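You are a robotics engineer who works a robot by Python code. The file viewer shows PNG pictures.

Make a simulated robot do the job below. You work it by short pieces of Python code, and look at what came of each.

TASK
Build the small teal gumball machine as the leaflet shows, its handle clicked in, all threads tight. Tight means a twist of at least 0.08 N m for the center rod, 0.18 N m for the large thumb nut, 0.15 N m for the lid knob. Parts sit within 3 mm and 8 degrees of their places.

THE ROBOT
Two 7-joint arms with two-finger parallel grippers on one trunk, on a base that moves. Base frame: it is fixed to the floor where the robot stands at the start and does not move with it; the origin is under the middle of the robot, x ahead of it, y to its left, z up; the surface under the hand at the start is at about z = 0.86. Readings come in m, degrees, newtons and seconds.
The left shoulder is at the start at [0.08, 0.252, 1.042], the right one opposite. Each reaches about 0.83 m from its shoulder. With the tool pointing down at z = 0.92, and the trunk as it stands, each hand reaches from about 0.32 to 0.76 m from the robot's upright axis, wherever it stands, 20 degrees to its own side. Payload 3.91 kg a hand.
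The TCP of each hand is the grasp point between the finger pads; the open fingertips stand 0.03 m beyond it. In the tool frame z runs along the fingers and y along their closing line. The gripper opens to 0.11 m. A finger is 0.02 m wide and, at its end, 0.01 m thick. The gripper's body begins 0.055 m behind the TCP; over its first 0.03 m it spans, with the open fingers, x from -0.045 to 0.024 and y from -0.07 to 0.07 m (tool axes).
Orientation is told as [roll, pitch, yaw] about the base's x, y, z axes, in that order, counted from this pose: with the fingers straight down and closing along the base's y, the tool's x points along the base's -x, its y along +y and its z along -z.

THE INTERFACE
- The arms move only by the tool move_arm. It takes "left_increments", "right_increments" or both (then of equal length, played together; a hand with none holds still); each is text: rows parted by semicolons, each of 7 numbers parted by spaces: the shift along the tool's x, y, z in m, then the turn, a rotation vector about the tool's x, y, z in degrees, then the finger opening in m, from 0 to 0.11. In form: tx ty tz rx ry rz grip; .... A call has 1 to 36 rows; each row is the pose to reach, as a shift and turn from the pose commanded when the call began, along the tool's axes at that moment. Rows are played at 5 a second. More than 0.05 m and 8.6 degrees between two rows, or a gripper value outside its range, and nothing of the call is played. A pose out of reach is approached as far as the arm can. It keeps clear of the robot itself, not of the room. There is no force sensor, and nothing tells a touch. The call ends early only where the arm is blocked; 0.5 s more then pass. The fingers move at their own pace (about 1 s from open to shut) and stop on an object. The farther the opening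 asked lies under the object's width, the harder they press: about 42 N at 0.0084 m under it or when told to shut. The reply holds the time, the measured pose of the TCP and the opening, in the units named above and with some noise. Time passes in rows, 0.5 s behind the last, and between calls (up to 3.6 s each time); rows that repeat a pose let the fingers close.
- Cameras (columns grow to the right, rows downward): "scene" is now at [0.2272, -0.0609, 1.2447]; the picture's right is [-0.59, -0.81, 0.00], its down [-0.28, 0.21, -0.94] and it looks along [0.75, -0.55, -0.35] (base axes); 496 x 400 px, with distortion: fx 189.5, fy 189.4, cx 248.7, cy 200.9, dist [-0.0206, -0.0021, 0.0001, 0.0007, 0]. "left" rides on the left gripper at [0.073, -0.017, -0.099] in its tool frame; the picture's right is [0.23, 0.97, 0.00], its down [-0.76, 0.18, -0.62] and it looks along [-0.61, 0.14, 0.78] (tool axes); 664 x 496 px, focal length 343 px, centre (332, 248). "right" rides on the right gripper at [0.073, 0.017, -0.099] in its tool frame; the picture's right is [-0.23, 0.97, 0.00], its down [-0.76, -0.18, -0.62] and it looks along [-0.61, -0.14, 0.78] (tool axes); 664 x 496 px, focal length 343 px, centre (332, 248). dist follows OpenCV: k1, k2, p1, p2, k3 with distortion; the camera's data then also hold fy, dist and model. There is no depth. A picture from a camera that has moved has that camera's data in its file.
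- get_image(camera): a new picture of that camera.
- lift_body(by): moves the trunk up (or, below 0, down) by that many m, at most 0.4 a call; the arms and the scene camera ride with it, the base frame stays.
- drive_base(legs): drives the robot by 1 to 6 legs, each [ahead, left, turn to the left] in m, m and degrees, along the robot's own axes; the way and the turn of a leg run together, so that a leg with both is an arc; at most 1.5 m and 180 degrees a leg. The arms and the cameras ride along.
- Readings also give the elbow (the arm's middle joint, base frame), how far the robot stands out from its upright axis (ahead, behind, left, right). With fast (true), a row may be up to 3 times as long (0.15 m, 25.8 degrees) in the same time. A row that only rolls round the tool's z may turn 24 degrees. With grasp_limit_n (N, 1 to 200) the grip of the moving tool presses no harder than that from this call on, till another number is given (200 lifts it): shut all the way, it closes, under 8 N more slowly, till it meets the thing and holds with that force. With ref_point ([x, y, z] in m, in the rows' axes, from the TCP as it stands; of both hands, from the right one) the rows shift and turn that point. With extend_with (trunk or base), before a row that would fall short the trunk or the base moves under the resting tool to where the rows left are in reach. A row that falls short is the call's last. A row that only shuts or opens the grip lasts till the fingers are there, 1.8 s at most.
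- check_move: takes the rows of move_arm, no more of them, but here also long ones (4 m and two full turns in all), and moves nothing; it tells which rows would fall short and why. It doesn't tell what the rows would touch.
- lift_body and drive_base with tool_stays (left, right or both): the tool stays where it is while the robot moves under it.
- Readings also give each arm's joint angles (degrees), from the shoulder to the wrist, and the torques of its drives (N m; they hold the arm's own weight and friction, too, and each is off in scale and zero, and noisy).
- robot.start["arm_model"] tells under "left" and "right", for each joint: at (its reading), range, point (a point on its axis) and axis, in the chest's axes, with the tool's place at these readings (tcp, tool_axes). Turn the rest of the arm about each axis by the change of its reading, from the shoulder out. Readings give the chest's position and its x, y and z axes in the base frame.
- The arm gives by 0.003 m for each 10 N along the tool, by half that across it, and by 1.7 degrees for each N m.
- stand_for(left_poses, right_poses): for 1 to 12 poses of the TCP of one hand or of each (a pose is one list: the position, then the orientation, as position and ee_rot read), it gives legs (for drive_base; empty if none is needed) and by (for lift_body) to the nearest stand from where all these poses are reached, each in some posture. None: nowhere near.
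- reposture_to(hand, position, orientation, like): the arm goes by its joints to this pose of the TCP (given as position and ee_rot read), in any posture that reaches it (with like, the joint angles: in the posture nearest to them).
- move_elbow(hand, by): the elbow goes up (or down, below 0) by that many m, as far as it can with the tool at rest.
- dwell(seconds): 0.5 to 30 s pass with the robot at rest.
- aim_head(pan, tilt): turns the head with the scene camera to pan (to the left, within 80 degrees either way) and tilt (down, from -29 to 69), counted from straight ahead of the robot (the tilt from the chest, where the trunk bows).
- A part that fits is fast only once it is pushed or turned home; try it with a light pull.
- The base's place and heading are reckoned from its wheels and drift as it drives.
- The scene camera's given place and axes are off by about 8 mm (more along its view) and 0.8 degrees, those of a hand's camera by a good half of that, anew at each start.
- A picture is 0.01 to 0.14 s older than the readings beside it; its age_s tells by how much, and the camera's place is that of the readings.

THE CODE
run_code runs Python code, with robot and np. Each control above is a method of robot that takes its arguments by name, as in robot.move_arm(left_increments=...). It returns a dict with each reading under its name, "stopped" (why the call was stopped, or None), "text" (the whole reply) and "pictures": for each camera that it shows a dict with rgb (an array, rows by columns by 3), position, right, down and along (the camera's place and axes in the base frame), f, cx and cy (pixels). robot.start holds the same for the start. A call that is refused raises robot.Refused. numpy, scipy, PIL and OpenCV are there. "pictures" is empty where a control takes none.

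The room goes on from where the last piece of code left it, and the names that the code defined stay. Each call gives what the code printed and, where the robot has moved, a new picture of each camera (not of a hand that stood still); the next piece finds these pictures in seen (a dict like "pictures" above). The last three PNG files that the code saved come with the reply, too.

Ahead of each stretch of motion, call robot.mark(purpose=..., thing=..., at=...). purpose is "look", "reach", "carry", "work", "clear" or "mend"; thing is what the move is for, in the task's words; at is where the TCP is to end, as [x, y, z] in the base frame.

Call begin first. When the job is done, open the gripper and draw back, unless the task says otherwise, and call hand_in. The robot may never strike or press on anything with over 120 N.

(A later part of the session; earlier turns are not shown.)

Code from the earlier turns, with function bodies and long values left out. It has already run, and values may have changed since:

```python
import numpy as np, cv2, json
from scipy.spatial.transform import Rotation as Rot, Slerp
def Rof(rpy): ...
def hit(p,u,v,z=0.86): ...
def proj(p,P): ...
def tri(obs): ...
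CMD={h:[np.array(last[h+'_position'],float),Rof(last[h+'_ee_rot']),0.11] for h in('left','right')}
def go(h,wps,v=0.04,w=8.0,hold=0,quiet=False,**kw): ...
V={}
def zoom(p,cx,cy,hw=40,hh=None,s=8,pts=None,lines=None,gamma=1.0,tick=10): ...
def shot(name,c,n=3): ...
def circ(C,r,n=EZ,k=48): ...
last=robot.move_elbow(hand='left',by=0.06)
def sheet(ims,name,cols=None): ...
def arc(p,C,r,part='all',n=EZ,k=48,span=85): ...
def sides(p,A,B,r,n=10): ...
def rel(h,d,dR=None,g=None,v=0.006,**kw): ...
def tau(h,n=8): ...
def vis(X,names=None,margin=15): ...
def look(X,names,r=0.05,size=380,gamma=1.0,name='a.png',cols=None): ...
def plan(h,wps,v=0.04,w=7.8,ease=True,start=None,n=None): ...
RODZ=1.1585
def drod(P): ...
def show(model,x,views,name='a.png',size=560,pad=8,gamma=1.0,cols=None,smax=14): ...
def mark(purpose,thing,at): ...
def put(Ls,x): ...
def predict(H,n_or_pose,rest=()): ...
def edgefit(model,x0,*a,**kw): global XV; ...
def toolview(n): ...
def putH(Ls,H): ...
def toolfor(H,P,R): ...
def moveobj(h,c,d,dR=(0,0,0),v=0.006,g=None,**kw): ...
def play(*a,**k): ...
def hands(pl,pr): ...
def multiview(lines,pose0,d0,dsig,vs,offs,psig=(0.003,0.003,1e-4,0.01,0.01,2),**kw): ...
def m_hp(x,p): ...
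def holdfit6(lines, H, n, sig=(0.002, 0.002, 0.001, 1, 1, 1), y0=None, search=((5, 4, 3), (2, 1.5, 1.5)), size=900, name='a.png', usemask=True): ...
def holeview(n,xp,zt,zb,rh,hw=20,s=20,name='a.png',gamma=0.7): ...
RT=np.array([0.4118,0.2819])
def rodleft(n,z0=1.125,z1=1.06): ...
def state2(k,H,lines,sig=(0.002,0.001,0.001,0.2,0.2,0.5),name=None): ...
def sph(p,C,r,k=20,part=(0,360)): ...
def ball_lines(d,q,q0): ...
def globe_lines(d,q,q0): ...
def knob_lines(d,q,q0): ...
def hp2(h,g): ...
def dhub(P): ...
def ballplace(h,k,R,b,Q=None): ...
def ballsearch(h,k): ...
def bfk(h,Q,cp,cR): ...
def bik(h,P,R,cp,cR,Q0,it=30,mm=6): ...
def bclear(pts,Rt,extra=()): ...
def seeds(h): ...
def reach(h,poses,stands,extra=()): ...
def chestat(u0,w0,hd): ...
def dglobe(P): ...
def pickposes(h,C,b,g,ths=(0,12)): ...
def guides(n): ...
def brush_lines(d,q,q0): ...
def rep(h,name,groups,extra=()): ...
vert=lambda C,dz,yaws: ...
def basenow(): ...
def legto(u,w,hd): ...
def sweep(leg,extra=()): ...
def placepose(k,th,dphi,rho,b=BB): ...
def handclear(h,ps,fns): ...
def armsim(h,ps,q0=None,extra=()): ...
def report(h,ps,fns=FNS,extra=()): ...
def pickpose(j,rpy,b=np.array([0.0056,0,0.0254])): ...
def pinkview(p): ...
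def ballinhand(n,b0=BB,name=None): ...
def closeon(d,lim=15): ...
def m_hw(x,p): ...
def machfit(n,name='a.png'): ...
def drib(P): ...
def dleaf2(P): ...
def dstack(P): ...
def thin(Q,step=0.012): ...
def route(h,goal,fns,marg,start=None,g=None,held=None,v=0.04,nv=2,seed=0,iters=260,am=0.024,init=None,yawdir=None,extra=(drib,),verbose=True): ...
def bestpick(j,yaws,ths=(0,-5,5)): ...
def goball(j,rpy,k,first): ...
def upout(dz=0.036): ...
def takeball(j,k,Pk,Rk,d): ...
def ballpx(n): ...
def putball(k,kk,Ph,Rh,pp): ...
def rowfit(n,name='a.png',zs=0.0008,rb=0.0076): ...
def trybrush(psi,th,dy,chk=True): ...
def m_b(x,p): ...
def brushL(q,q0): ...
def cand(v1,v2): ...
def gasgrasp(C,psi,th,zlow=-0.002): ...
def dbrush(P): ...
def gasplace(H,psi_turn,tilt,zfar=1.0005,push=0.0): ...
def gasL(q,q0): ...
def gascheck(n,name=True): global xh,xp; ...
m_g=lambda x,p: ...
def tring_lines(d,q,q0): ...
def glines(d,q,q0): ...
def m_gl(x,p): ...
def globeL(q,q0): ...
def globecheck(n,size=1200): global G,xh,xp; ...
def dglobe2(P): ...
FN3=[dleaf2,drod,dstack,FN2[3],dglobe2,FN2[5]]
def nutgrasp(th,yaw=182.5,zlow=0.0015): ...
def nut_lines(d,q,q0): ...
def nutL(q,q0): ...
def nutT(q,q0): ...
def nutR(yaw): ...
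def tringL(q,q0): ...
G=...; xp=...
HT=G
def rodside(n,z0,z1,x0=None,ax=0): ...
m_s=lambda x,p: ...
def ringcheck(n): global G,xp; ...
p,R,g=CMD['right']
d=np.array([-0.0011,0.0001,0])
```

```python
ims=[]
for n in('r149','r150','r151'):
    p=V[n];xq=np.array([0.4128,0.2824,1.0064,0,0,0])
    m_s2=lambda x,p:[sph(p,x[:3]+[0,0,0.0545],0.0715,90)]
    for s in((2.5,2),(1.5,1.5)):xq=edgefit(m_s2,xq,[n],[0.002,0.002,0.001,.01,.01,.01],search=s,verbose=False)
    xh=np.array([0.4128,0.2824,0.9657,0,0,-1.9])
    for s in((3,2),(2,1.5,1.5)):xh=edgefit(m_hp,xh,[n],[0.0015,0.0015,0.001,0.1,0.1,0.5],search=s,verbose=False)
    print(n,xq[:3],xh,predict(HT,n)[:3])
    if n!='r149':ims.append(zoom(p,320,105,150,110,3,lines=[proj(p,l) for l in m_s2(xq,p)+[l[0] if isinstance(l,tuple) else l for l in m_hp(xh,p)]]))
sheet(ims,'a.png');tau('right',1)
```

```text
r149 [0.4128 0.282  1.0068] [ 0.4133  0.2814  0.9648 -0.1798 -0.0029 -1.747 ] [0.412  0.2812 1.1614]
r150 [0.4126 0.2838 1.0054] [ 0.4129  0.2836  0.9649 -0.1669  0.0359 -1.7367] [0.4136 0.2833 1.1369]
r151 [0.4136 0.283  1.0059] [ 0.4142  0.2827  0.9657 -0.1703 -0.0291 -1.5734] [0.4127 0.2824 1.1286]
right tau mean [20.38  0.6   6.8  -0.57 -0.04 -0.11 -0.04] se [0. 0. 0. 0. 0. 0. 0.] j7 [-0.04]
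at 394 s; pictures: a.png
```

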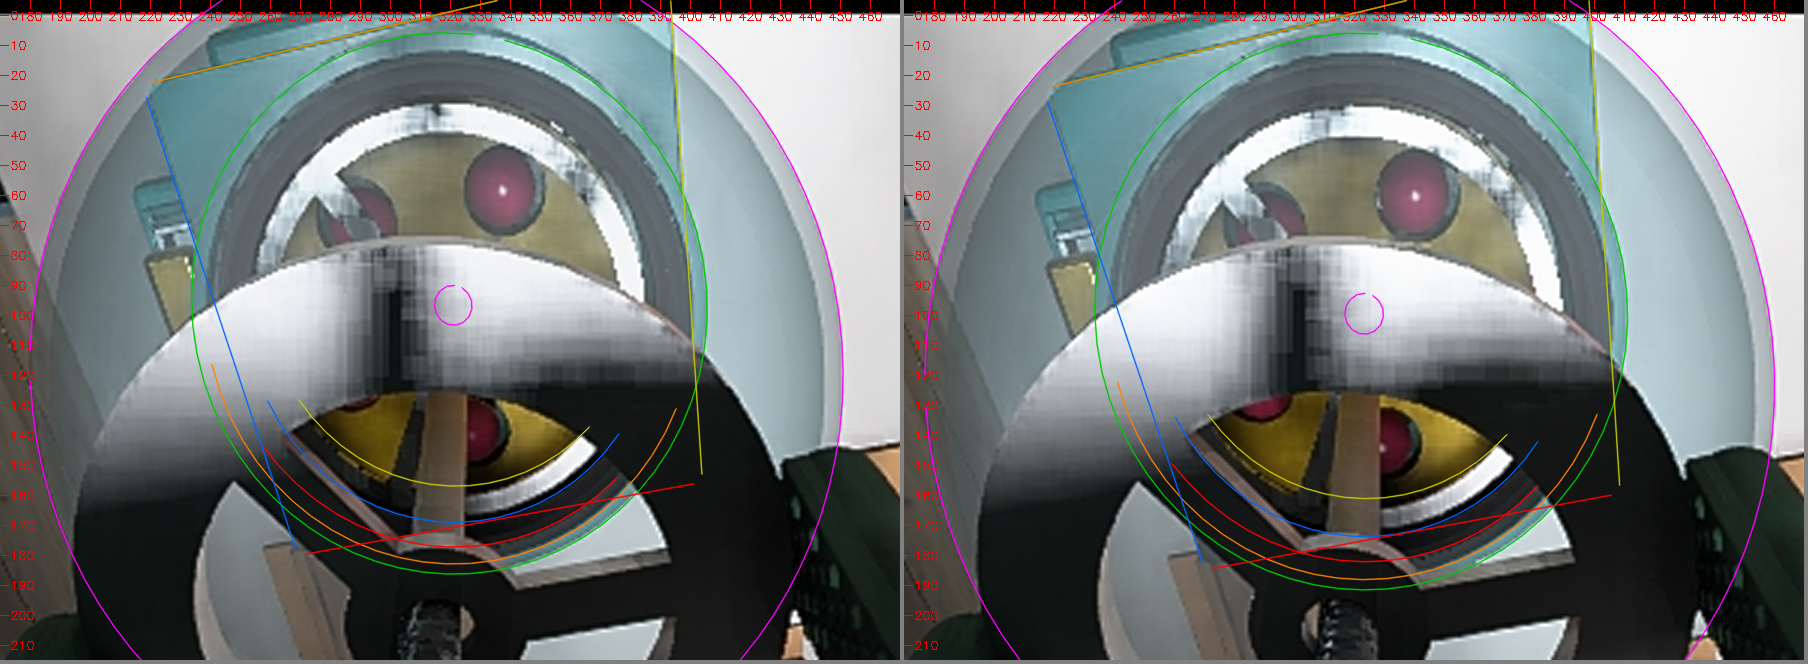

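```python
p,R,g=CMD['right'];p2=p+[0.0005,0,-0.0018]
play(right=[(p+[0.0003,0,-0.001],R,g),(p2,R,g)]);shot('r152','right',3);print(predict(HT,'r152'))
C=np.array([0.501,0.078,0.872]);vv=vis(C);print([(float(a),b,c) for a,b,c in vv if b[1:].rstrip('ab').isdigit() and int(b[1:].rstrip('ab'))>=70][:40])
look(C,['l104b','l101','l140','l143','r71','r72','r73','r91','r92','r123','l104','l105a'],r=0.03,size=440,name='a.png',cols=4);
```

```text
right W pos [0.4129 0.2821 1.1499] rot [  0.3   0.6 -89.6] grip 0.0908 | err mm [-1.1  0.5  5.8] deg [ 0.42 -0.19  0.04]
   q [123.7, 19.7, -97.4, 119.2, -69.2, 79.4, -19.2] tau [18.05, 0.1, 5.55, -0.23, -0.08, -0.17, 0.01] elbow [ 0.283 -0.004  1.383]
t 394.4 stopped None {"right joints allow a turn about the tool's z of": [230.0, -160.0]} chest [0.144 0.438 1.255] base [0.2846, 0.3554, -45.2]
[ 0.4128  0.2823  1.1281  0.3143  0.0588 -1.5943]
[(0.3, 'r71', 49), (0.3, 'r78', 29), (0.3, 'r79', 29), (0.3, 'r80', 30), (0.31, 'r74', 46), (0.33, 'r81', 19), (0.35, 'l104b', 56), (0.35, 'l170', 77), (0.35, 'l171', 77), (0.35, 'l172', 77), (0.35, 'l180', 77), (0.35, 'l181', 77), (0.36, 'l97', 57), (0.37, 'l104', 52), (0.37, 'l105a', 51), (0.38, 'l96', 53), (0.38, 'l98a', 52), (0.4, 'l100b', 61), (0.4, 'l101', 61), (0.41, 'l100', 57), (0.43, 'l102a', 53), (0.46, 'r152', 36), (0.46, 'r77', 18), (0.47, 'r150', 36), (0.47, 'r151', 36), (0.47, 'r76', 18), (0.48, 'r75', 18), (0.49, 'r149', 34), (0.5, 'r148', 33), (0.6, 'l143', 47), (0.63, 'l76', 46), (0.63, 'l77', 46), (0.64, 'l71', 46), (0.64, 'l75', 46), (0.64, 'l78', 46), (0.64, 'l79', 46), (0.64, 'l80', 46), (0.64, 'l82', 46), (0.64, 'l86', 46), (0.64, 'l87', 46)]
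at 394 s; pictures: scene, a.png
```

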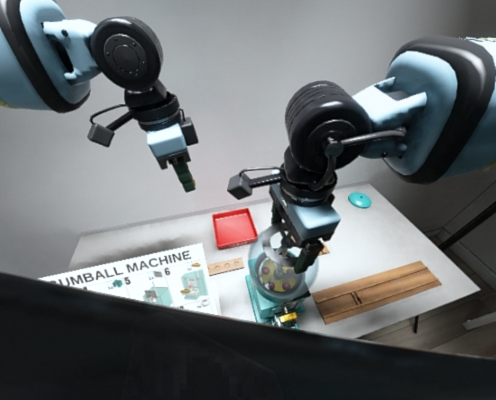

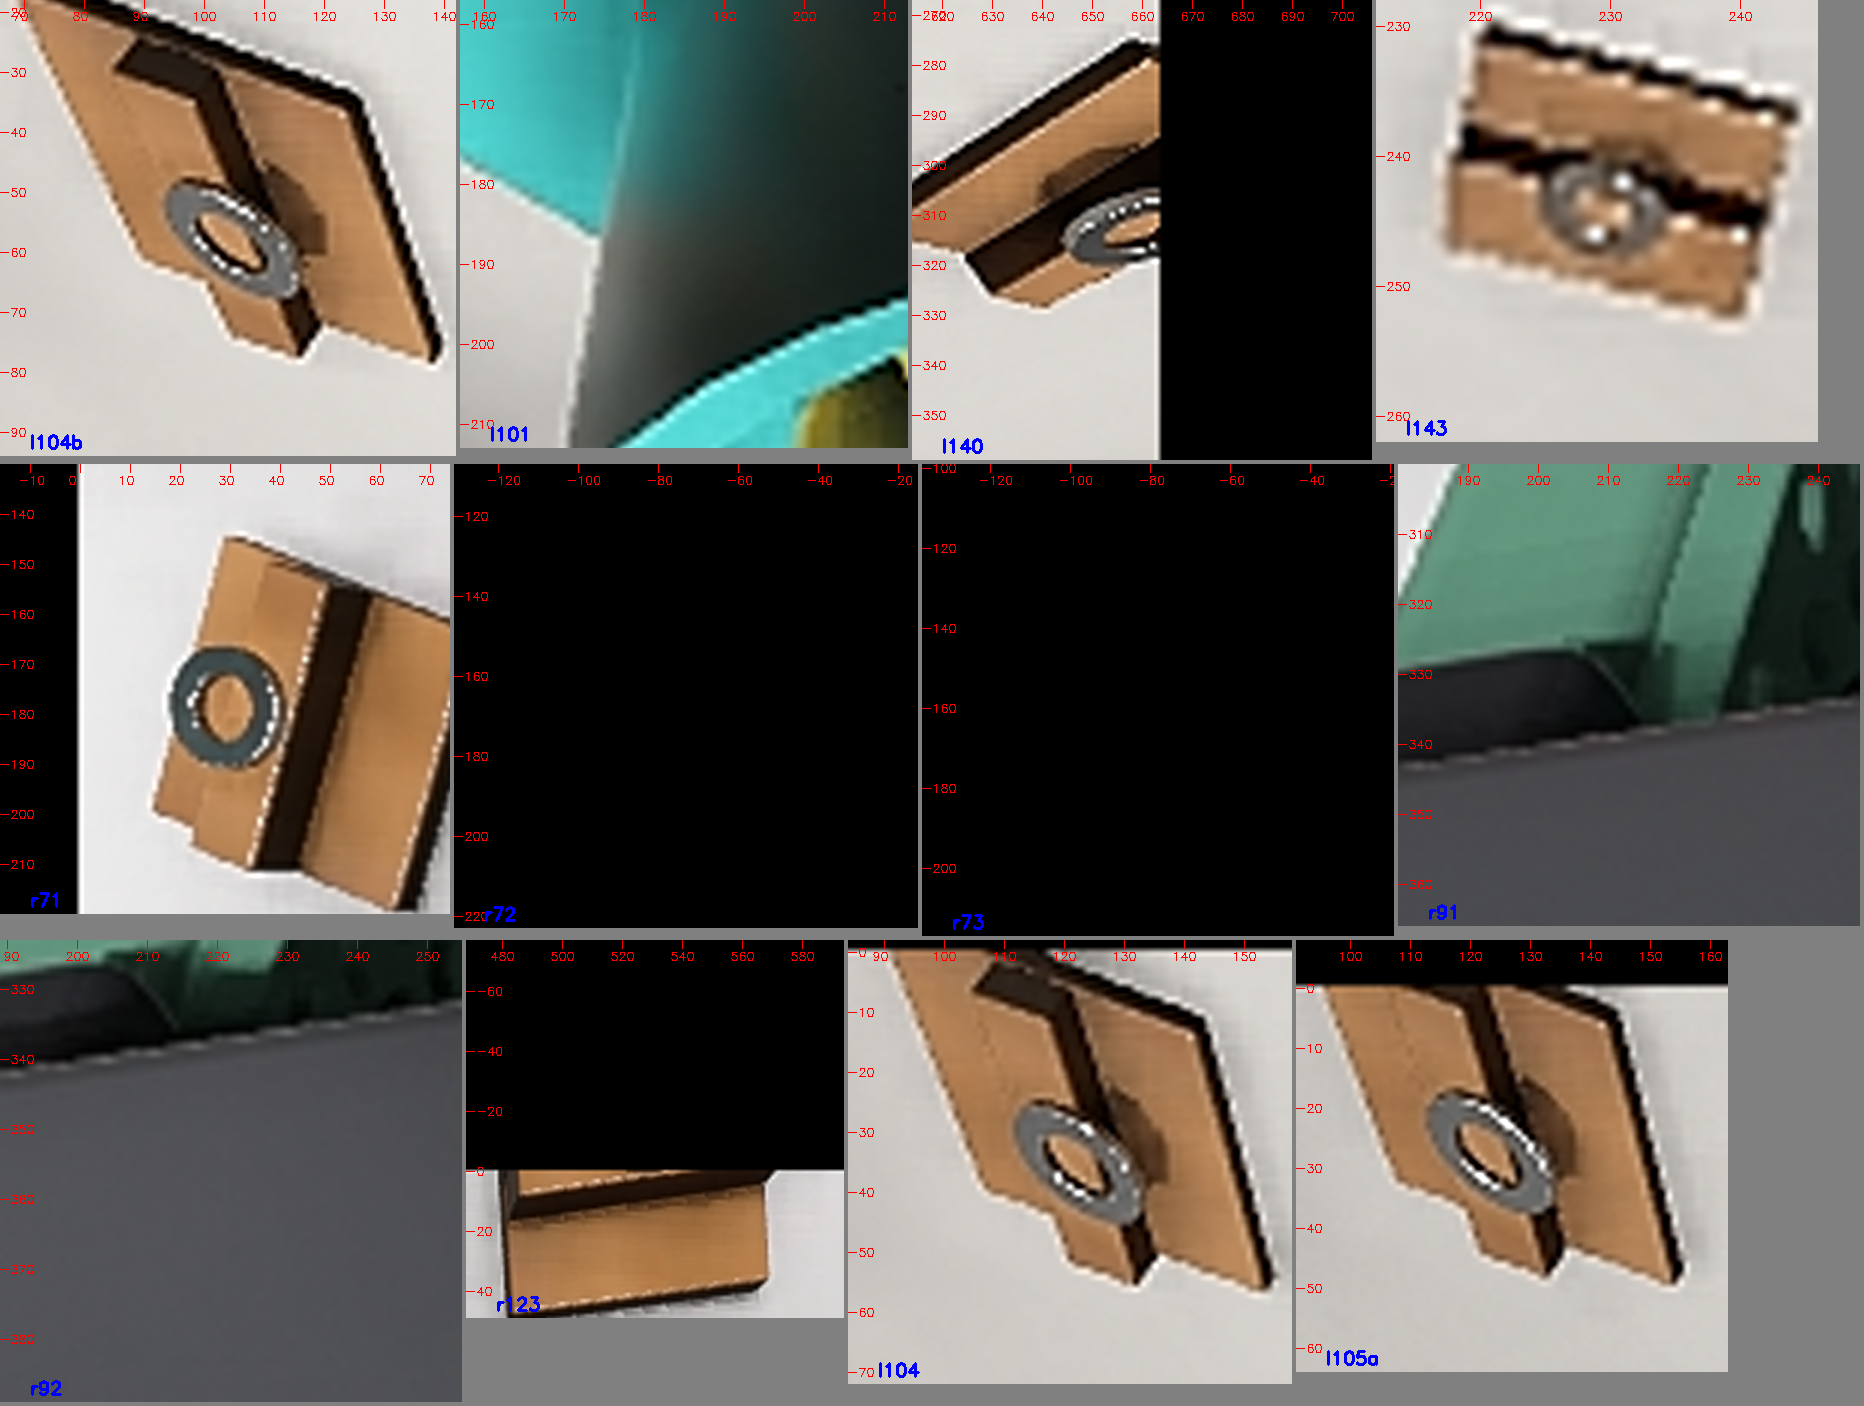

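```python
X,res=tri([(V['l104b'],104.5,58),(V['l104'],122,35),(V['r71'],29,178.5),(V['l143'],229.3,244.5),(V['l105a'],123,28)]);print(X,res)
def washer_lines(d,q,q0):
    Ro,Ri,t=d;P={'position':q};c=lambda z:np.array([0,0,z])
    return [arc(P,c(0),Ro,'far',span=88,k=36),arc(P,c(-t),Ro,'near',span=65,k=36),arc(P,c(0),Ri,'near',span=80,k=24),arc(P,c(-t),Ri,'far',span=50,k=24)]
XWa,DWa,of_=multiview(washer_lines,[*X,0,0,0],[0.0085,0.0045,0.0015],[0.0005,0.0005,0.0005],['r71','r78','r80','r74','r81','l104b'],[0.0008]*6,psig=(0.002,0.002,0.002,0.01,0.01,0.01),search=(2.5,2,1.5,1.5),size=450)
zr=XWa[2]-DWa[2]
for n,pts in(('l104b',[(85,29),(99,33.5),(105,74),(116,77),(104.5,58)]),('r71',[(38,149.5),(49.5,153.5),(22,206),(33.5,211.5),(29,178.5)])):
    print(n,[hit(V[n],u,v,zr if i<4 else XWa[2]).round(4).tolist() for i,(u,v) in enumerate(pts)])
```

```text
[0.5008 0.0777 0.8726] [array([-1.7, -1.9]), array([-1.6, -0.3]), array([-1.1, -3.3]), array([-0.5,  0.4]), array([ 2.8, -0.1])]
pose [0.5002 0.077  0.8721 0.0001 0.     0.    ] dims [0.0077 0.0046 0.0009] 
offs mm [[-1.3, 0.1, 0.4], [0.4, 0.2, -0.1], [0.4, 0.2, -0.1], [-0.0, -0.2, -0.1], [1.0, -0.1, 0.1], [-0.6, -0.4, -0.3]]
l104b [[0.4814, 0.0721, 0.8713], [0.4811, 0.0821, 0.8713], [0.522, 0.0707, 0.8713], [0.5211, 0.0799, 0.8713], [0.5028, 0.078, 0.8721]]
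r71 [[0.5188, 0.0764, 0.8713], [0.5189, 0.0676, 0.8713], [0.4796, 0.0782, 0.8713], [0.4789, 0.069, 0.8713], [0.4989, 0.0769, 0.8721]]
at 394 s; pictures: a.png
```

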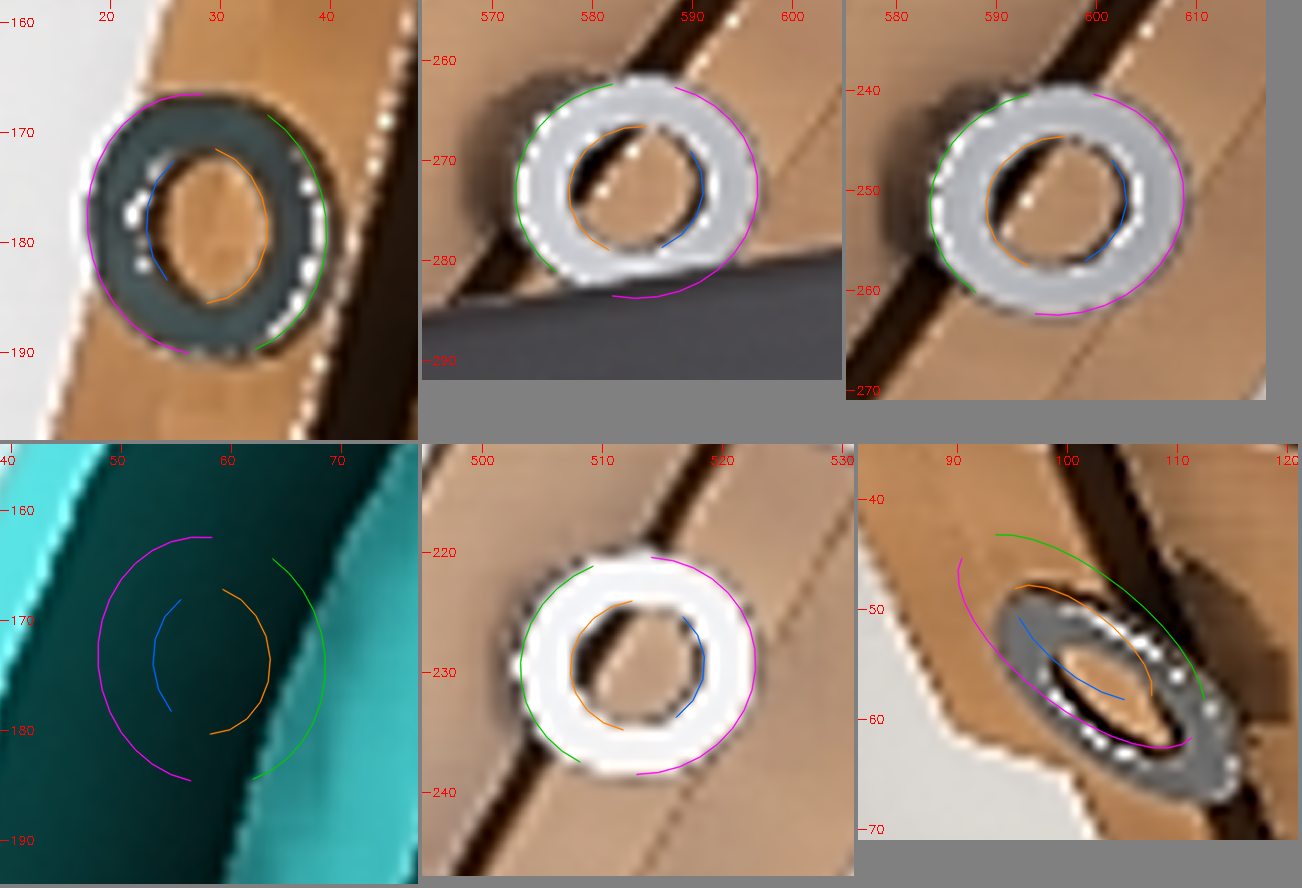

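```python
XWa=np.array([0.5002,0.077,0.8725,0,0,0]);DWa=np.array([0.008,0.0044,0.0016])
p,R,g=CMD['right']
def trywash(yaw):
    Rk=Rof((0,0,yaw));Pk=XWa[:3]+[0,-0.0012,0.025]
    ps=plan('right',[(p+[0,0,0.045],None,0.104),((0.45,0.14,1.19),Rof((0,0,270+(yaw-270)*0.35)),0.05),(Pk+[0,0,0.08],Rk,0.03),(Pk,Rk,0.03),(Pk+[0,0,0.1],Rk,0.02),((0.47,0.15,1.19),Rk,0.02),((*RT,1.2),Rk,0.02),((*RT,1.155),Rk,0.02)],v=0.049,w=8.5,ease=False)
    print(yaw,len(ps));report('right',ps[1:],FN3,(dglobe2,));hands([tuple(CMD['left'])],ps)
trywash(178);trywash(358)
```

```text
178 24
right hand min [0.119 0.006 0.081 0.16  0.    0.144] at [22 22 12 12 22 12] | arm 0.076 at 22 err 0.0 margin [ 35.  41.  25.  25.  76.  29. 102.] q [ 132.   18. -105.  119.  -63.   73.   70.]
right 23 rows: every row is in reach
hand to hand 0.049 0
358 24
right hand min [0.118 0.006 0.082 0.156 0.    0.151] at [22 22 11 11 22 11] | arm 0.076 at 22 err 0.0 margin [45. 43. 41. 25. 67. 21. 30.] q [ 119.   20.  -92.  119.  -72.   86. -105.]
right 23 rows: every row is in reach
hand to hand 0.05 0
at 394 s; pictures: scene
```

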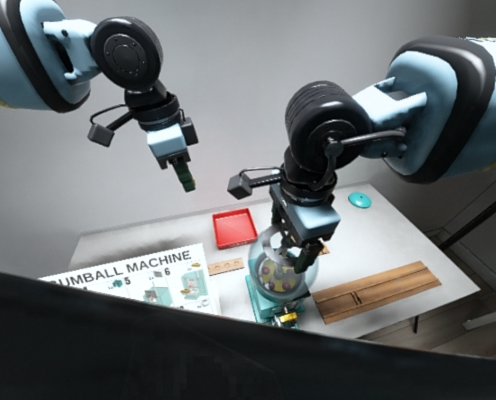

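```python
Rk=Rof((0,0,178));Pk=XWa[:3]+[0,-0.0012,0.025];HWa0=(Rk.T@(XWa[:3]-Pk),Rk.T)
st=(p+[0,0,0.0015],R,0.104);up=[(p+[0,0,z],R,0.104) for z in (0.008,0.024,0.045)]
pr=plan('right',[(p+[0.008,-0.04,0.058],None,0.09),((0.46,0.13,1.17),Rof((0,0,240)),0.05),(Pk+[-0.003,0.005,0.08],Rk,0.028),(Pk+[0,0,0.03],Rk,0.028,0.022)],v=0.04,start=up[-1],ease=False);pr=pr[:-1]+plan('right',[pr[-1]],v=0.012,start=pr[-2])
hc,ac,ok=report('right',up[2:]+pr,FN3,(dglobe2,));hands([tuple(CMD['left'])],pr)
if ok and hc.min()>0.015:
    mark('clear','top ring',up[-1][0]);play(right=[st],quiet=True);play(right=up,quiet=True);shot('r153','right',3)
    mark('reach','washer',Pk);play(right=pr);shot('r154','right',4)
    m_t=lambda x,p:put(tringL(None,None),x);xt=np.array([0.4128,0.2823,1.128,0,0,-1.6])
    for s in((5,4,3),(2,1.5,1.5)):xt=edgefit(m_t,xt,['r153'],[0.002,0.002,0.002,1,1,1],search=s,verbose=False)
    xq=np.array([0.4128,0.2824,1.0064,0,0,0])
    for s in((2.5,2),(1.5,1.5)):xq=edgefit(m_s2,xq,['r153'],[0.002,0.002,0.001,.01,.01,.01],search=s,verbose=False)
    print('ring',xt,'globe',xq[:3]);show(m_t,xt,['r153'],size=700,name='b.png',gamma=0.6)
    def washL(q,q0):return washer_lines(DWa,q,q0)
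    Hs=(Rk.T@(XWa[:3]-CMD['right'][0]),Rk.T);G=holdfit6(washL,Hs,'r154',sig=(0.003,0.003,0.0002,0.01,0.01,0.01),search=((8,6,4),(3,2),(2,1.5,1.5)),name=None)
    t=toolview('r154');u,v=proj(t,G[0])[0];sheet([zoom(V['r154'],u,v,50,45,8,gamma=0.6,lines=[proj(t,l) for l in putH(washL(G[1].T@(t['position']-G[0]),None),G)])],'a.png')
    d=Rk@(G[0]-Hs[0]);print('in command terms',d*1e3)
```

```text
right hand min [0.141 0.042 0.081 0.167 0.036 0.146] at [ 0  1 17 17  0 17] | arm 0.104 at 15 err 0.0 margin [ 43.  43.  27.  28.  76.  29. 133.] q [ 104.   31. -120.   94.  -88.   62.   38.]
right 18 rows: every row is in reach
hand to hand 0.064 0
right W pos [0.4994 0.0791 0.9292] rot [ -0.5   0.2 177.8] grip 0.0276 | err mm [-0.8  3.3  1.7] deg [ 0.49 -0.22 -0.21]
   q [104.5, 31.2, -120.4, 94.4, -87.4, 61.5, 38.6] tau [27.03, -0.25, 6.85, 2.15, -0.11, -0.06, -0.04] elbow [ 0.257 -0.064  1.263]
t 400.1 stopped None {"right joints allow a turn about the tool's z of": [130.0, -210.0]} chest [0.144 0.44  1.255] base [0.2846, 0.3554, -45.2]
ring [ 0.4116  0.2824  1.1276  0.1652  0.1401 -1.4448] globe [0.4122 0.283  1.0062]
fit [ 0.0024 -0.0013 -0.0002 -0.0001 -0.0002 -0.    ] +- [0.0001 0.0001 0.0002 0.01   0.01   0.01  ] n 41 / 46 med 0.34
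shift in tool mm [2.5 1.2 0.2] turn in tool deg [-0.  0.  0.]
in command terms [ 2.4262 -1.3227 -0.2247]
at 400 s; pictures: scene, right, b.png, a.png
```

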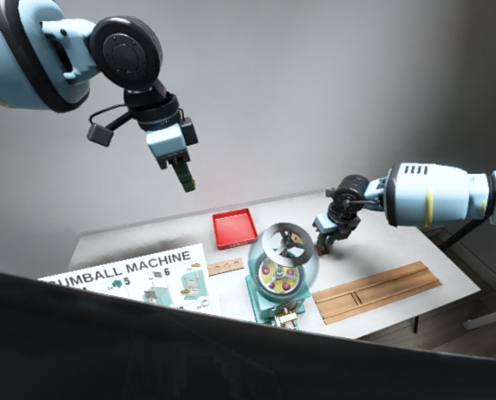

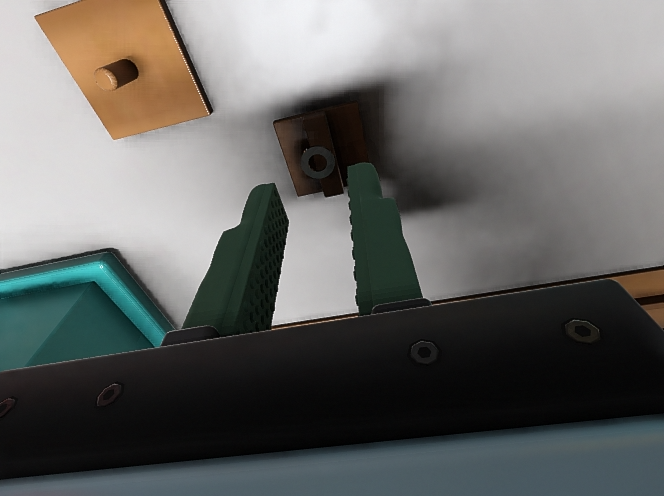

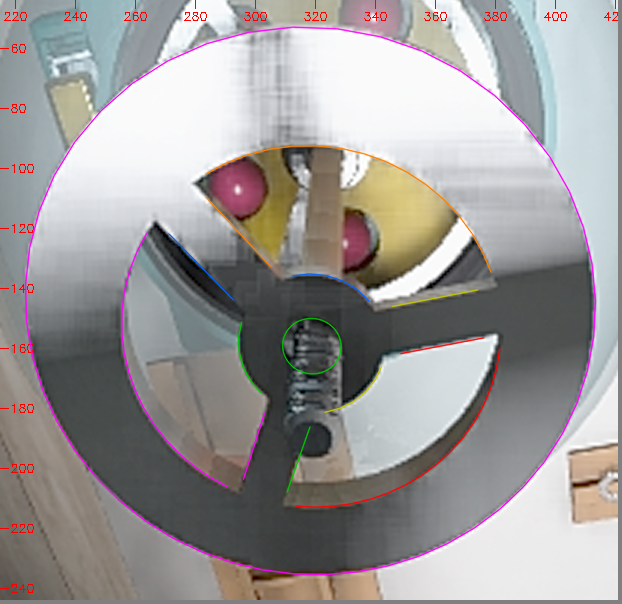

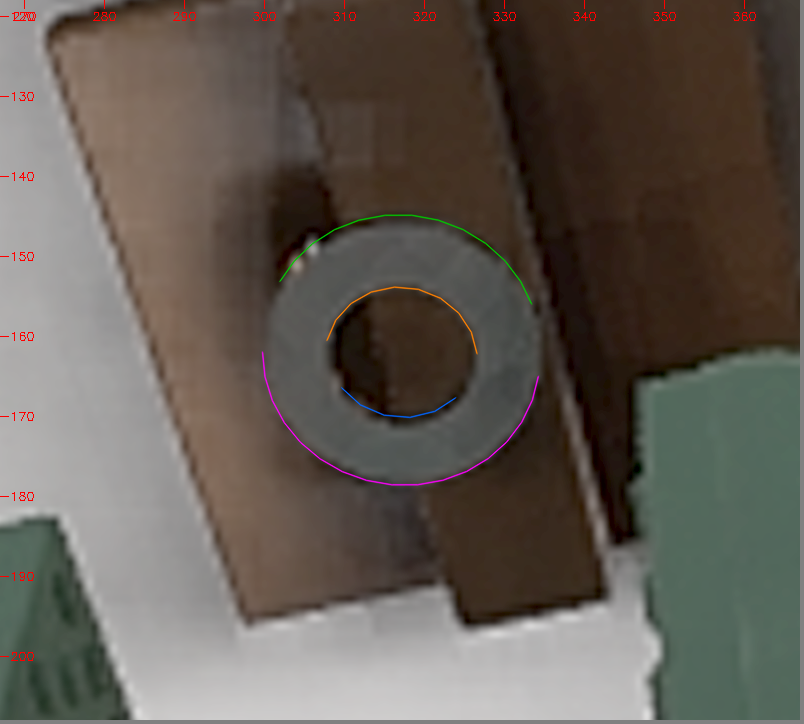

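```python
Pt=Pk+[0.0016,-0.0022,-0.0014]
go('right',[(Pt+[0,0,0.01],Rk,0.028,0.012),(Pt,Rk,0.028,0.004)])
shot('r155','right',5)
Hs=(Rk.T@(XWa[:3]+[0.0008,0.002,0]-V['r155']['tool'][0]),Rk.T);G=holdfit6(washL,Hs,'r155',sig=(0.003,0.003,0.0007,0.01,0.01,0.01),search=((8,6,4),(3,2),(2,1.5,1.5)),name=None);print('washer in tool mm',G[0]*1e3)
t=toolview('r155');u,v=proj(t,G[0])[0];sheet([zoom(V['r155'],u,v,60,50,8,gamma=0.5,lines=[proj(t,l) for l in putH(washL(G[1].T@(t['position']-G[0]),None),G)])],'a.png')
```

```text
right W pos [0.5007 0.0757 0.8997] rot [ -0.5   0.2 177.8] grip 0.0276 | err mm [-1.1  2.1  3.6] deg [ 0.49 -0.22 -0.21]
   q [101.0, 29.9, -120.9, 91.2, -89.0, 59.2, 37.9] tau [26.03, -0.9, 6.24, 1.52, -0.06, -0.12, 0.02] elbow [ 0.265 -0.058  1.243]
t 401.7 stopped None {"right joints allow a turn about the tool's z of": [130.0, -210.0]} chest [0.144 0.439 1.255] base [0.2846, 0.3554, -45.2]
fit [-0.0016 -0.0009 -0.0013 -0.0001 -0.0002 -0.    ] +- [0.0003 0.0001 0.0005 0.01   0.01   0.01  ] n 42 / 46 med 0.2
shift in tool mm [-1.6  1.   1.3] turn in tool deg [-0.  0.  0.]
washer in tool mm [-1.3867 -2.3134 28.4903]
at 402 s; pictures: scene, right, a.png
```

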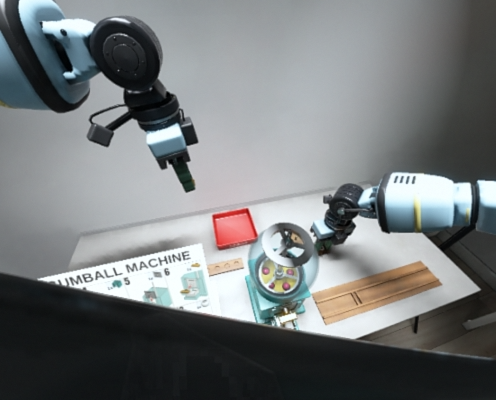

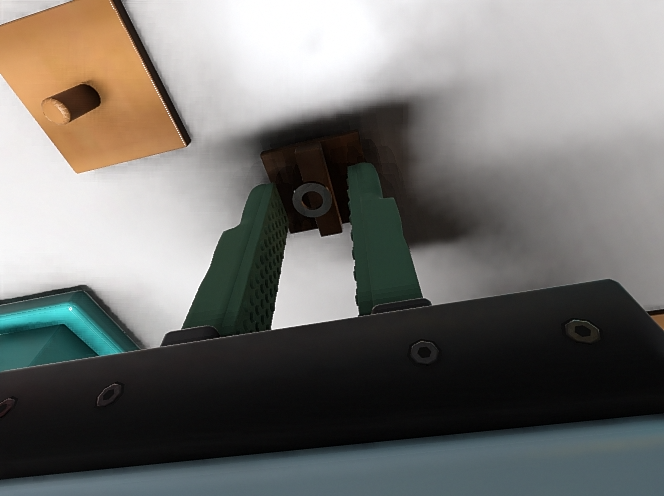

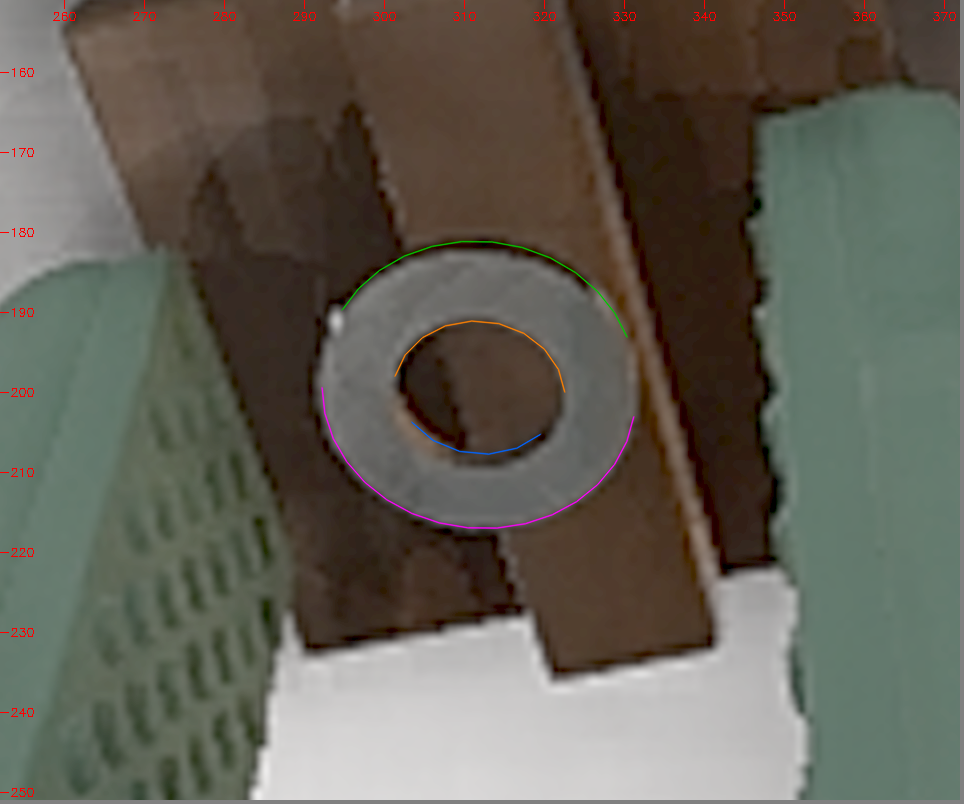

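```python
p,R,g=CMD['right'];p2=p+[-0.0009,0,-0.003]
play(right=[(p+[-0.0005,0,-0.0018],R,0.025),(p2,R,0.024),(p2,R,0.023),(p2,R,0.0)],grasp_limit_n=60)
shot('r156','right',4);Hs=(np.array([0,0,0.0255]),Rk.T);HWa=holdfit6(washL,Hs,'r156',sig=(0.002,0.001,0.001,0.5,0.5,0.01),search=((4,3),(2,1.5,1.5)),name=None);print(HWa[0]*1e3)
if 0.012<last['right_grip_width']<0.017:
    mark('carry','washer',[*RT,1.1315+0.0255])
    go('right',[(p2+[0,0,0.008],None,None,0.005),(p2+[0,0,0.03],None,None,0.015)],quiet=True)
    shot('r157','right',4);G=holdfit6(washL,HWa,'r157',sig=(0.001,0.001,0.001,2,2,0.01),search=((3,2),(2,1.5,1.5)),name=None);print(G[0]*1e3,last['right_grip_width'])
    ims=[]
    for n in('r156','r157'):
        t=toolview(n);u,v=proj(t,G[0])[0];ims.append(zoom(V[n],u,v,45,40,9,gamma=0.6,lines=[proj(t,l) for l in putH(washL(G[1].T@(t['position']-G[0]),None),G)]))
    sheet(ims,'a.png')
```

```text
right W pos [0.4997 0.0756 0.8967] rot [ -0.5   0.2 177.8] grip 0.0146 | err mm [-1.2  2.   3.6] deg [ 0.49 -0.22 -0.21]
   q [100.7, 30.1, -121.1, 91.4, -89.4, 58.9, 38.1] tau [26.23, -0.13, 6.54, 1.78, -0.03, -0.05, 0.01] elbow [ 0.263 -0.063  1.242]
t 402.9 stopped None {"right joints allow a turn about the tool's z of": [130.0, -210.0]} chest [0.144 0.439 1.255] base [0.2846, 0.3554, -45.2]
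fit [ 0.0004  0.0005 -0.0002  0.0757  0.059   0.    ] +- [0.0004 0.0002 0.0008 0.4926 0.4801 0.01  ] n 25 / 46 med 0.22
shift in tool mm [ 0.4 -0.5  0.2] turn in tool deg [ 0.07 -0.06 -0.  ]
[ 0.3504 -0.5292 25.7056]
fit [ 0.     -0.0001 -0.0001  1.5483  0.6835  0.    ] +- [0.0004 0.0002 0.0008 1.5304 1.3562 0.01  ] n 22 / 46 med 0.19
shift in tool mm [0.  0.1 0.1] turn in tool deg [ 1.52 -0.74  0.  ]
[ 0.3882 -0.399  25.7635] 0.0145
at 404 s; pictures: scene, right, a.png
```

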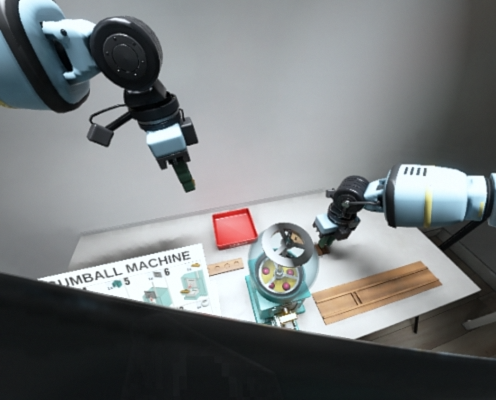

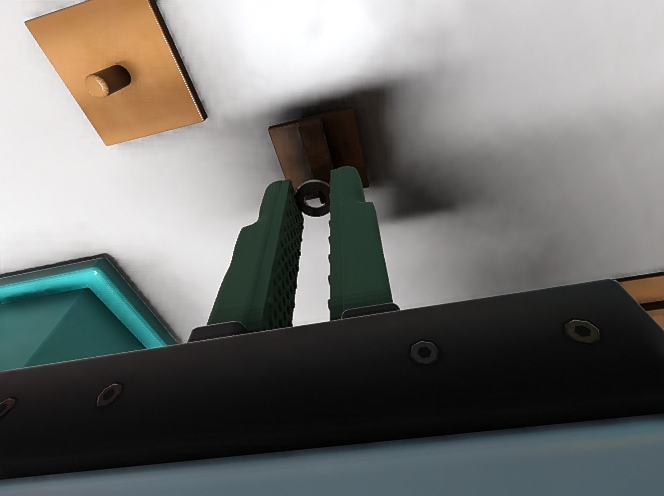

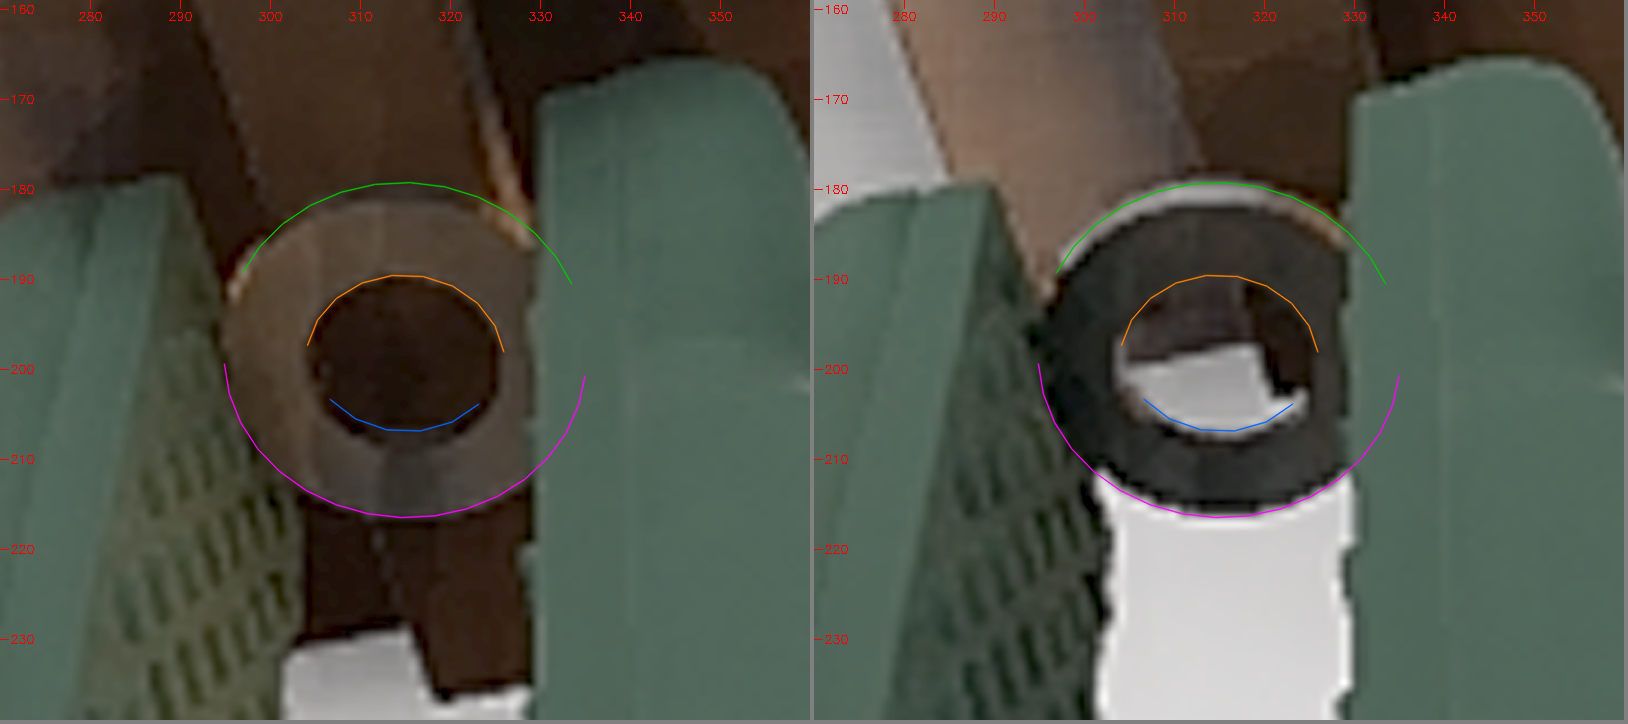

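```python
HWa=(G[0],Rk.T@Rot.from_rotvec([0.4,-0.2,0],degrees=True).as_matrix().T)
Pa,Ra=toolfor(HWa,[*RT,RODZ+0.009],np.eye(3));Pa=Pa+[0.001,-0.0005,-0.001];p,R,g=CMD['right']
pp=plan('right',[(p+[-0.005,0.01,0.08],None,None),((0.465,0.15,1.17),Ra,None),(Pa+[0.015,-0.06,0.016],Ra,None),(Pa+[0.002,-0.008,0.01],Ra,None,0.025),(Pa,Ra,None,0.008)],v=0.038)
hc,ac,ok=report('right',[(a,b,0.016) for a,b,c in pp],FN3,(dglobe2,));hands([tuple(CMD['left'])],pp)
def m_top(x,p):
    B=x[:3];return sides(p,B-[0,0,0.004],B-[0,0,0.026],0.0039,14)+[circ(B,0.0031,k=20)]
def washcheck(n):
    global xp,xt,G
    shot(n,'right',5);G=holdfit6(washL,HWa,n,sig=(0.0005,0.0005,0.0005,2,2,0.01),search=((2,1.5,1.5),),name=None);xp=predict(HWa,n)
    xt=np.array([0.412,0.2823,1.1278,0,0,-1.5])
    for s in((7,5,4,3),(2,1.5,1.5)):xt=edgefit(m_t,xt,[n],[0.002,0.002,0.002,0.2,0.2,1],search=s,verbose=False)
    print('washer',xp[:3],'ring',xt,'off mm',((xp[:2]-xt[:2])*1e3).round(1),'above ring',round((xp[2]-xt[2])*1e3,1))
    p=V[n];L=[proj(p,l) for l in [circ(xp[:3],0.0044),circ(xt[:3]+[0,0,0.0307],0.0031),circ(xt[:3],0.0048)]];u,v=proj(p,xp[:3])[0]
    sheet(show(m_t,xt,[n],size=600,name=None,gamma=0.6)+[zoom(p,u,v-12,26,34,12,gamma=0.5,lines=L),zoom(p,u,v-12,26,34,12,gamma=0.5)],'a.png',3)
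if ok and hc.min()>0.005:
    play(right=pp);washcheck('r158')
```

```text
right hand min [0.137 0.004 0.083 0.175 0.037 0.15 ] at [14 14  0  0 14  0] | arm 0.105 at 1 err 0.0 margin [ 36.  43.  28.  27.  77.  32. 104.] q [ 134.   20. -100.  117.  -60.   78.   68.]
right 15 rows: every row is in reach
hand to hand 0.084 14
at 404 s; pictures: scene
```

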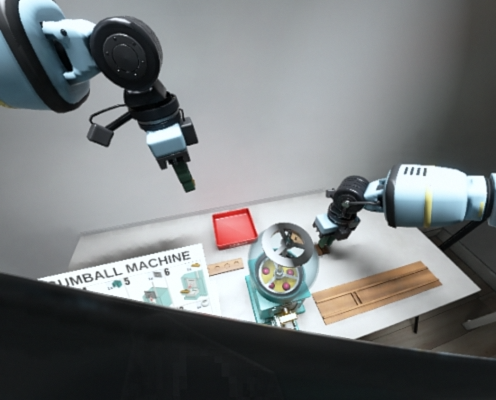

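```python
print(handclear('right',[(a,b,0.016) for a,b,c in pp],[drod])[-5:,0].round(4))
play(right=pp);washcheck('r158')
```

```text
[0.0304 0.0132 0.0085 0.0044 0.0043]
right W pos [0.4103 0.281  1.1974] rot [ -0.9   0.1 177.8] grip 0.0145 | err mm [-2.   0.2  5.1] deg [ 0.5   0.07 -0.21]
   q [135.0, 19.8, -100.1, 116.6, -58.5, 77.6, 67.8] tau [20.21, 1.99, 6.2, -1.32, -0.09, -0.1, -0.04] elbow [0.259 0.008 1.434]
t 407.6 stopped None {"right joints allow a turn about the tool's z of": [130.0, -250.0]} chest [0.145 0.438 1.255] base [0.2846, 0.3554, -45.2]
fit [ 0.      0.     -0.      0.0916  1.285  -0.    ] +- [0.0002 0.0001 0.0004 1.5116 1.118  0.01  ] n 28 / 46 med 0.17
shift in tool mm [ 0. -0.  0.] turn in tool deg [ 0.05 -1.29  0.01]
washer [0.4108 0.2818 1.1716] ring [ 0.412   0.2829  1.1283 -0.1213  0.0044 -1.2823] off mm [-1.2 -1.1] above ring 43.4
at 408 s; pictures: scene, right, a.png
```

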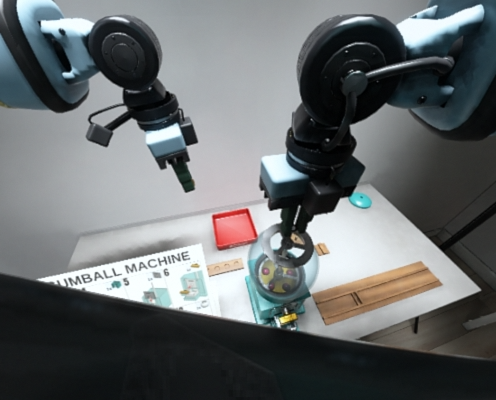

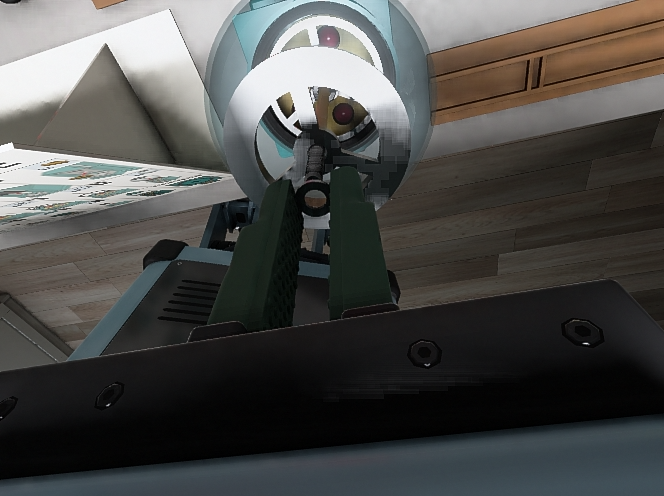

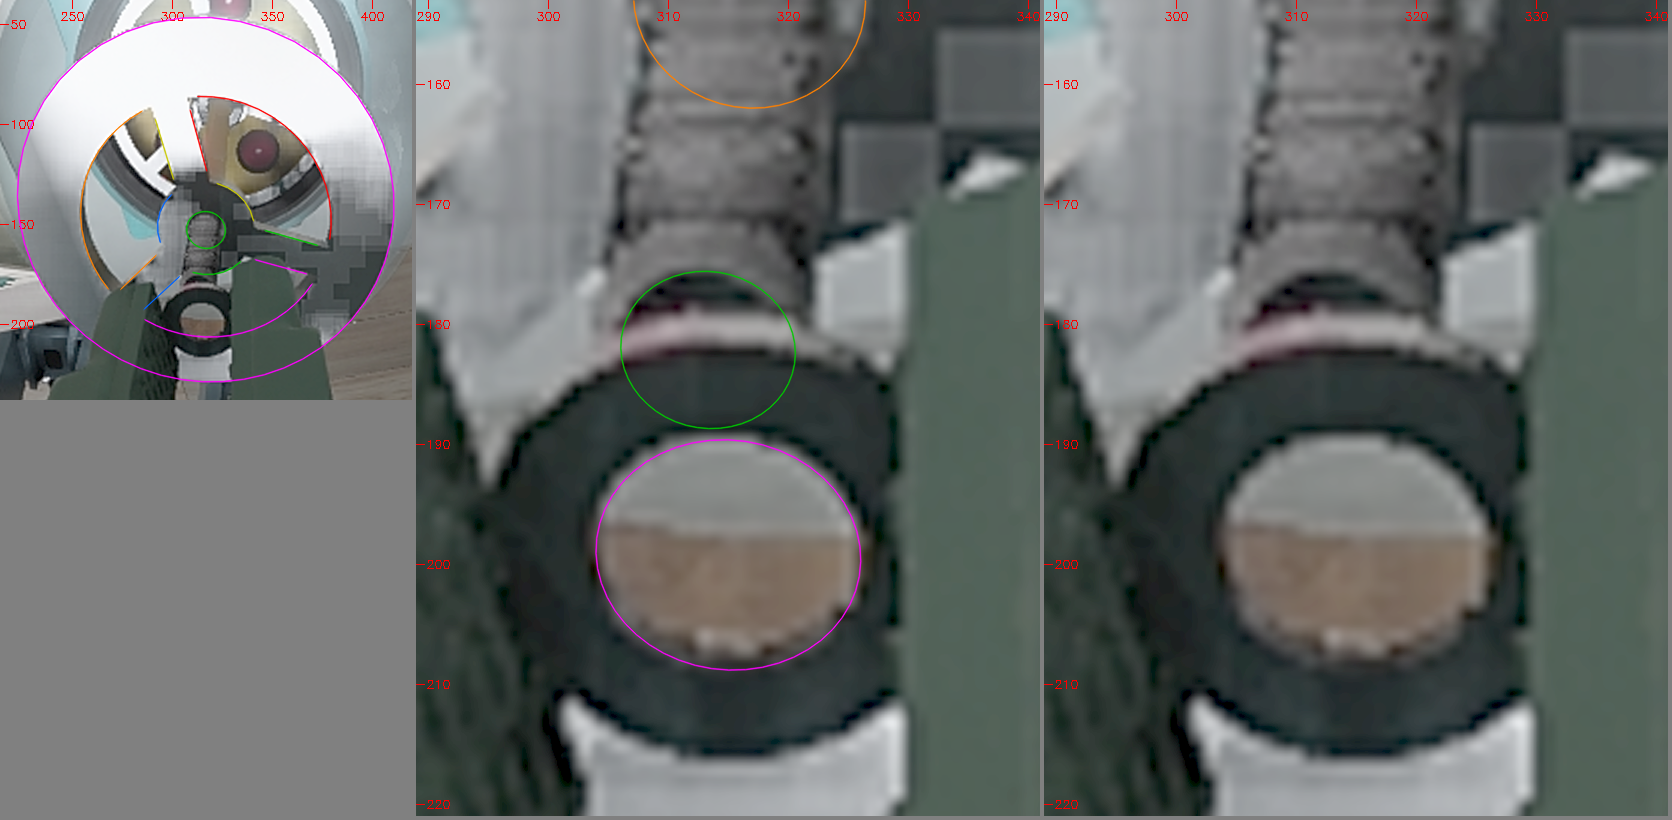

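```python
rel('right',[0.0011,0.001,-0.0094],v=0.004);washcheck('r159')
```

```text
right W pos [0.4125 0.282  1.1871] rot [ -0.9   0.1 177.8] grip 0.0145 | err mm [-0.9  0.2  4.2] deg [ 0.5   0.07 -0.21]
   q [134.2, 19.3, -100.9, 117.0, -59.7, 76.6, 68.3] tau [19.37, 0.93, 6.02, -1.32, -0.13, -0.11, -0.03] elbow [0.261 0.011 1.428]
t 408.7 stopped None {"right joints allow a turn about the tool's z of": [130.0, -250.0]} chest [0.145 0.438 1.255] base [0.2846, 0.3554, -45.2]
fit [ 0.0001  0.      0.      0.5422  1.3059 -0.    ] +- [0.0002 0.0001 0.0004 1.417  1.0944 0.01  ] n 27 / 46 med 0.18
shift in tool mm [ 0.1 -0.  -0. ] turn in tool deg [ 0.5  -1.32  0.01]
washer [0.413  0.2828 1.1613] ring [ 0.4122  0.2826  1.1277 -0.0084  0.0257 -1.2585] off mm [0.7 0.3] above ring 33.6
at 409 s; pictures: scene, right, a.png
```

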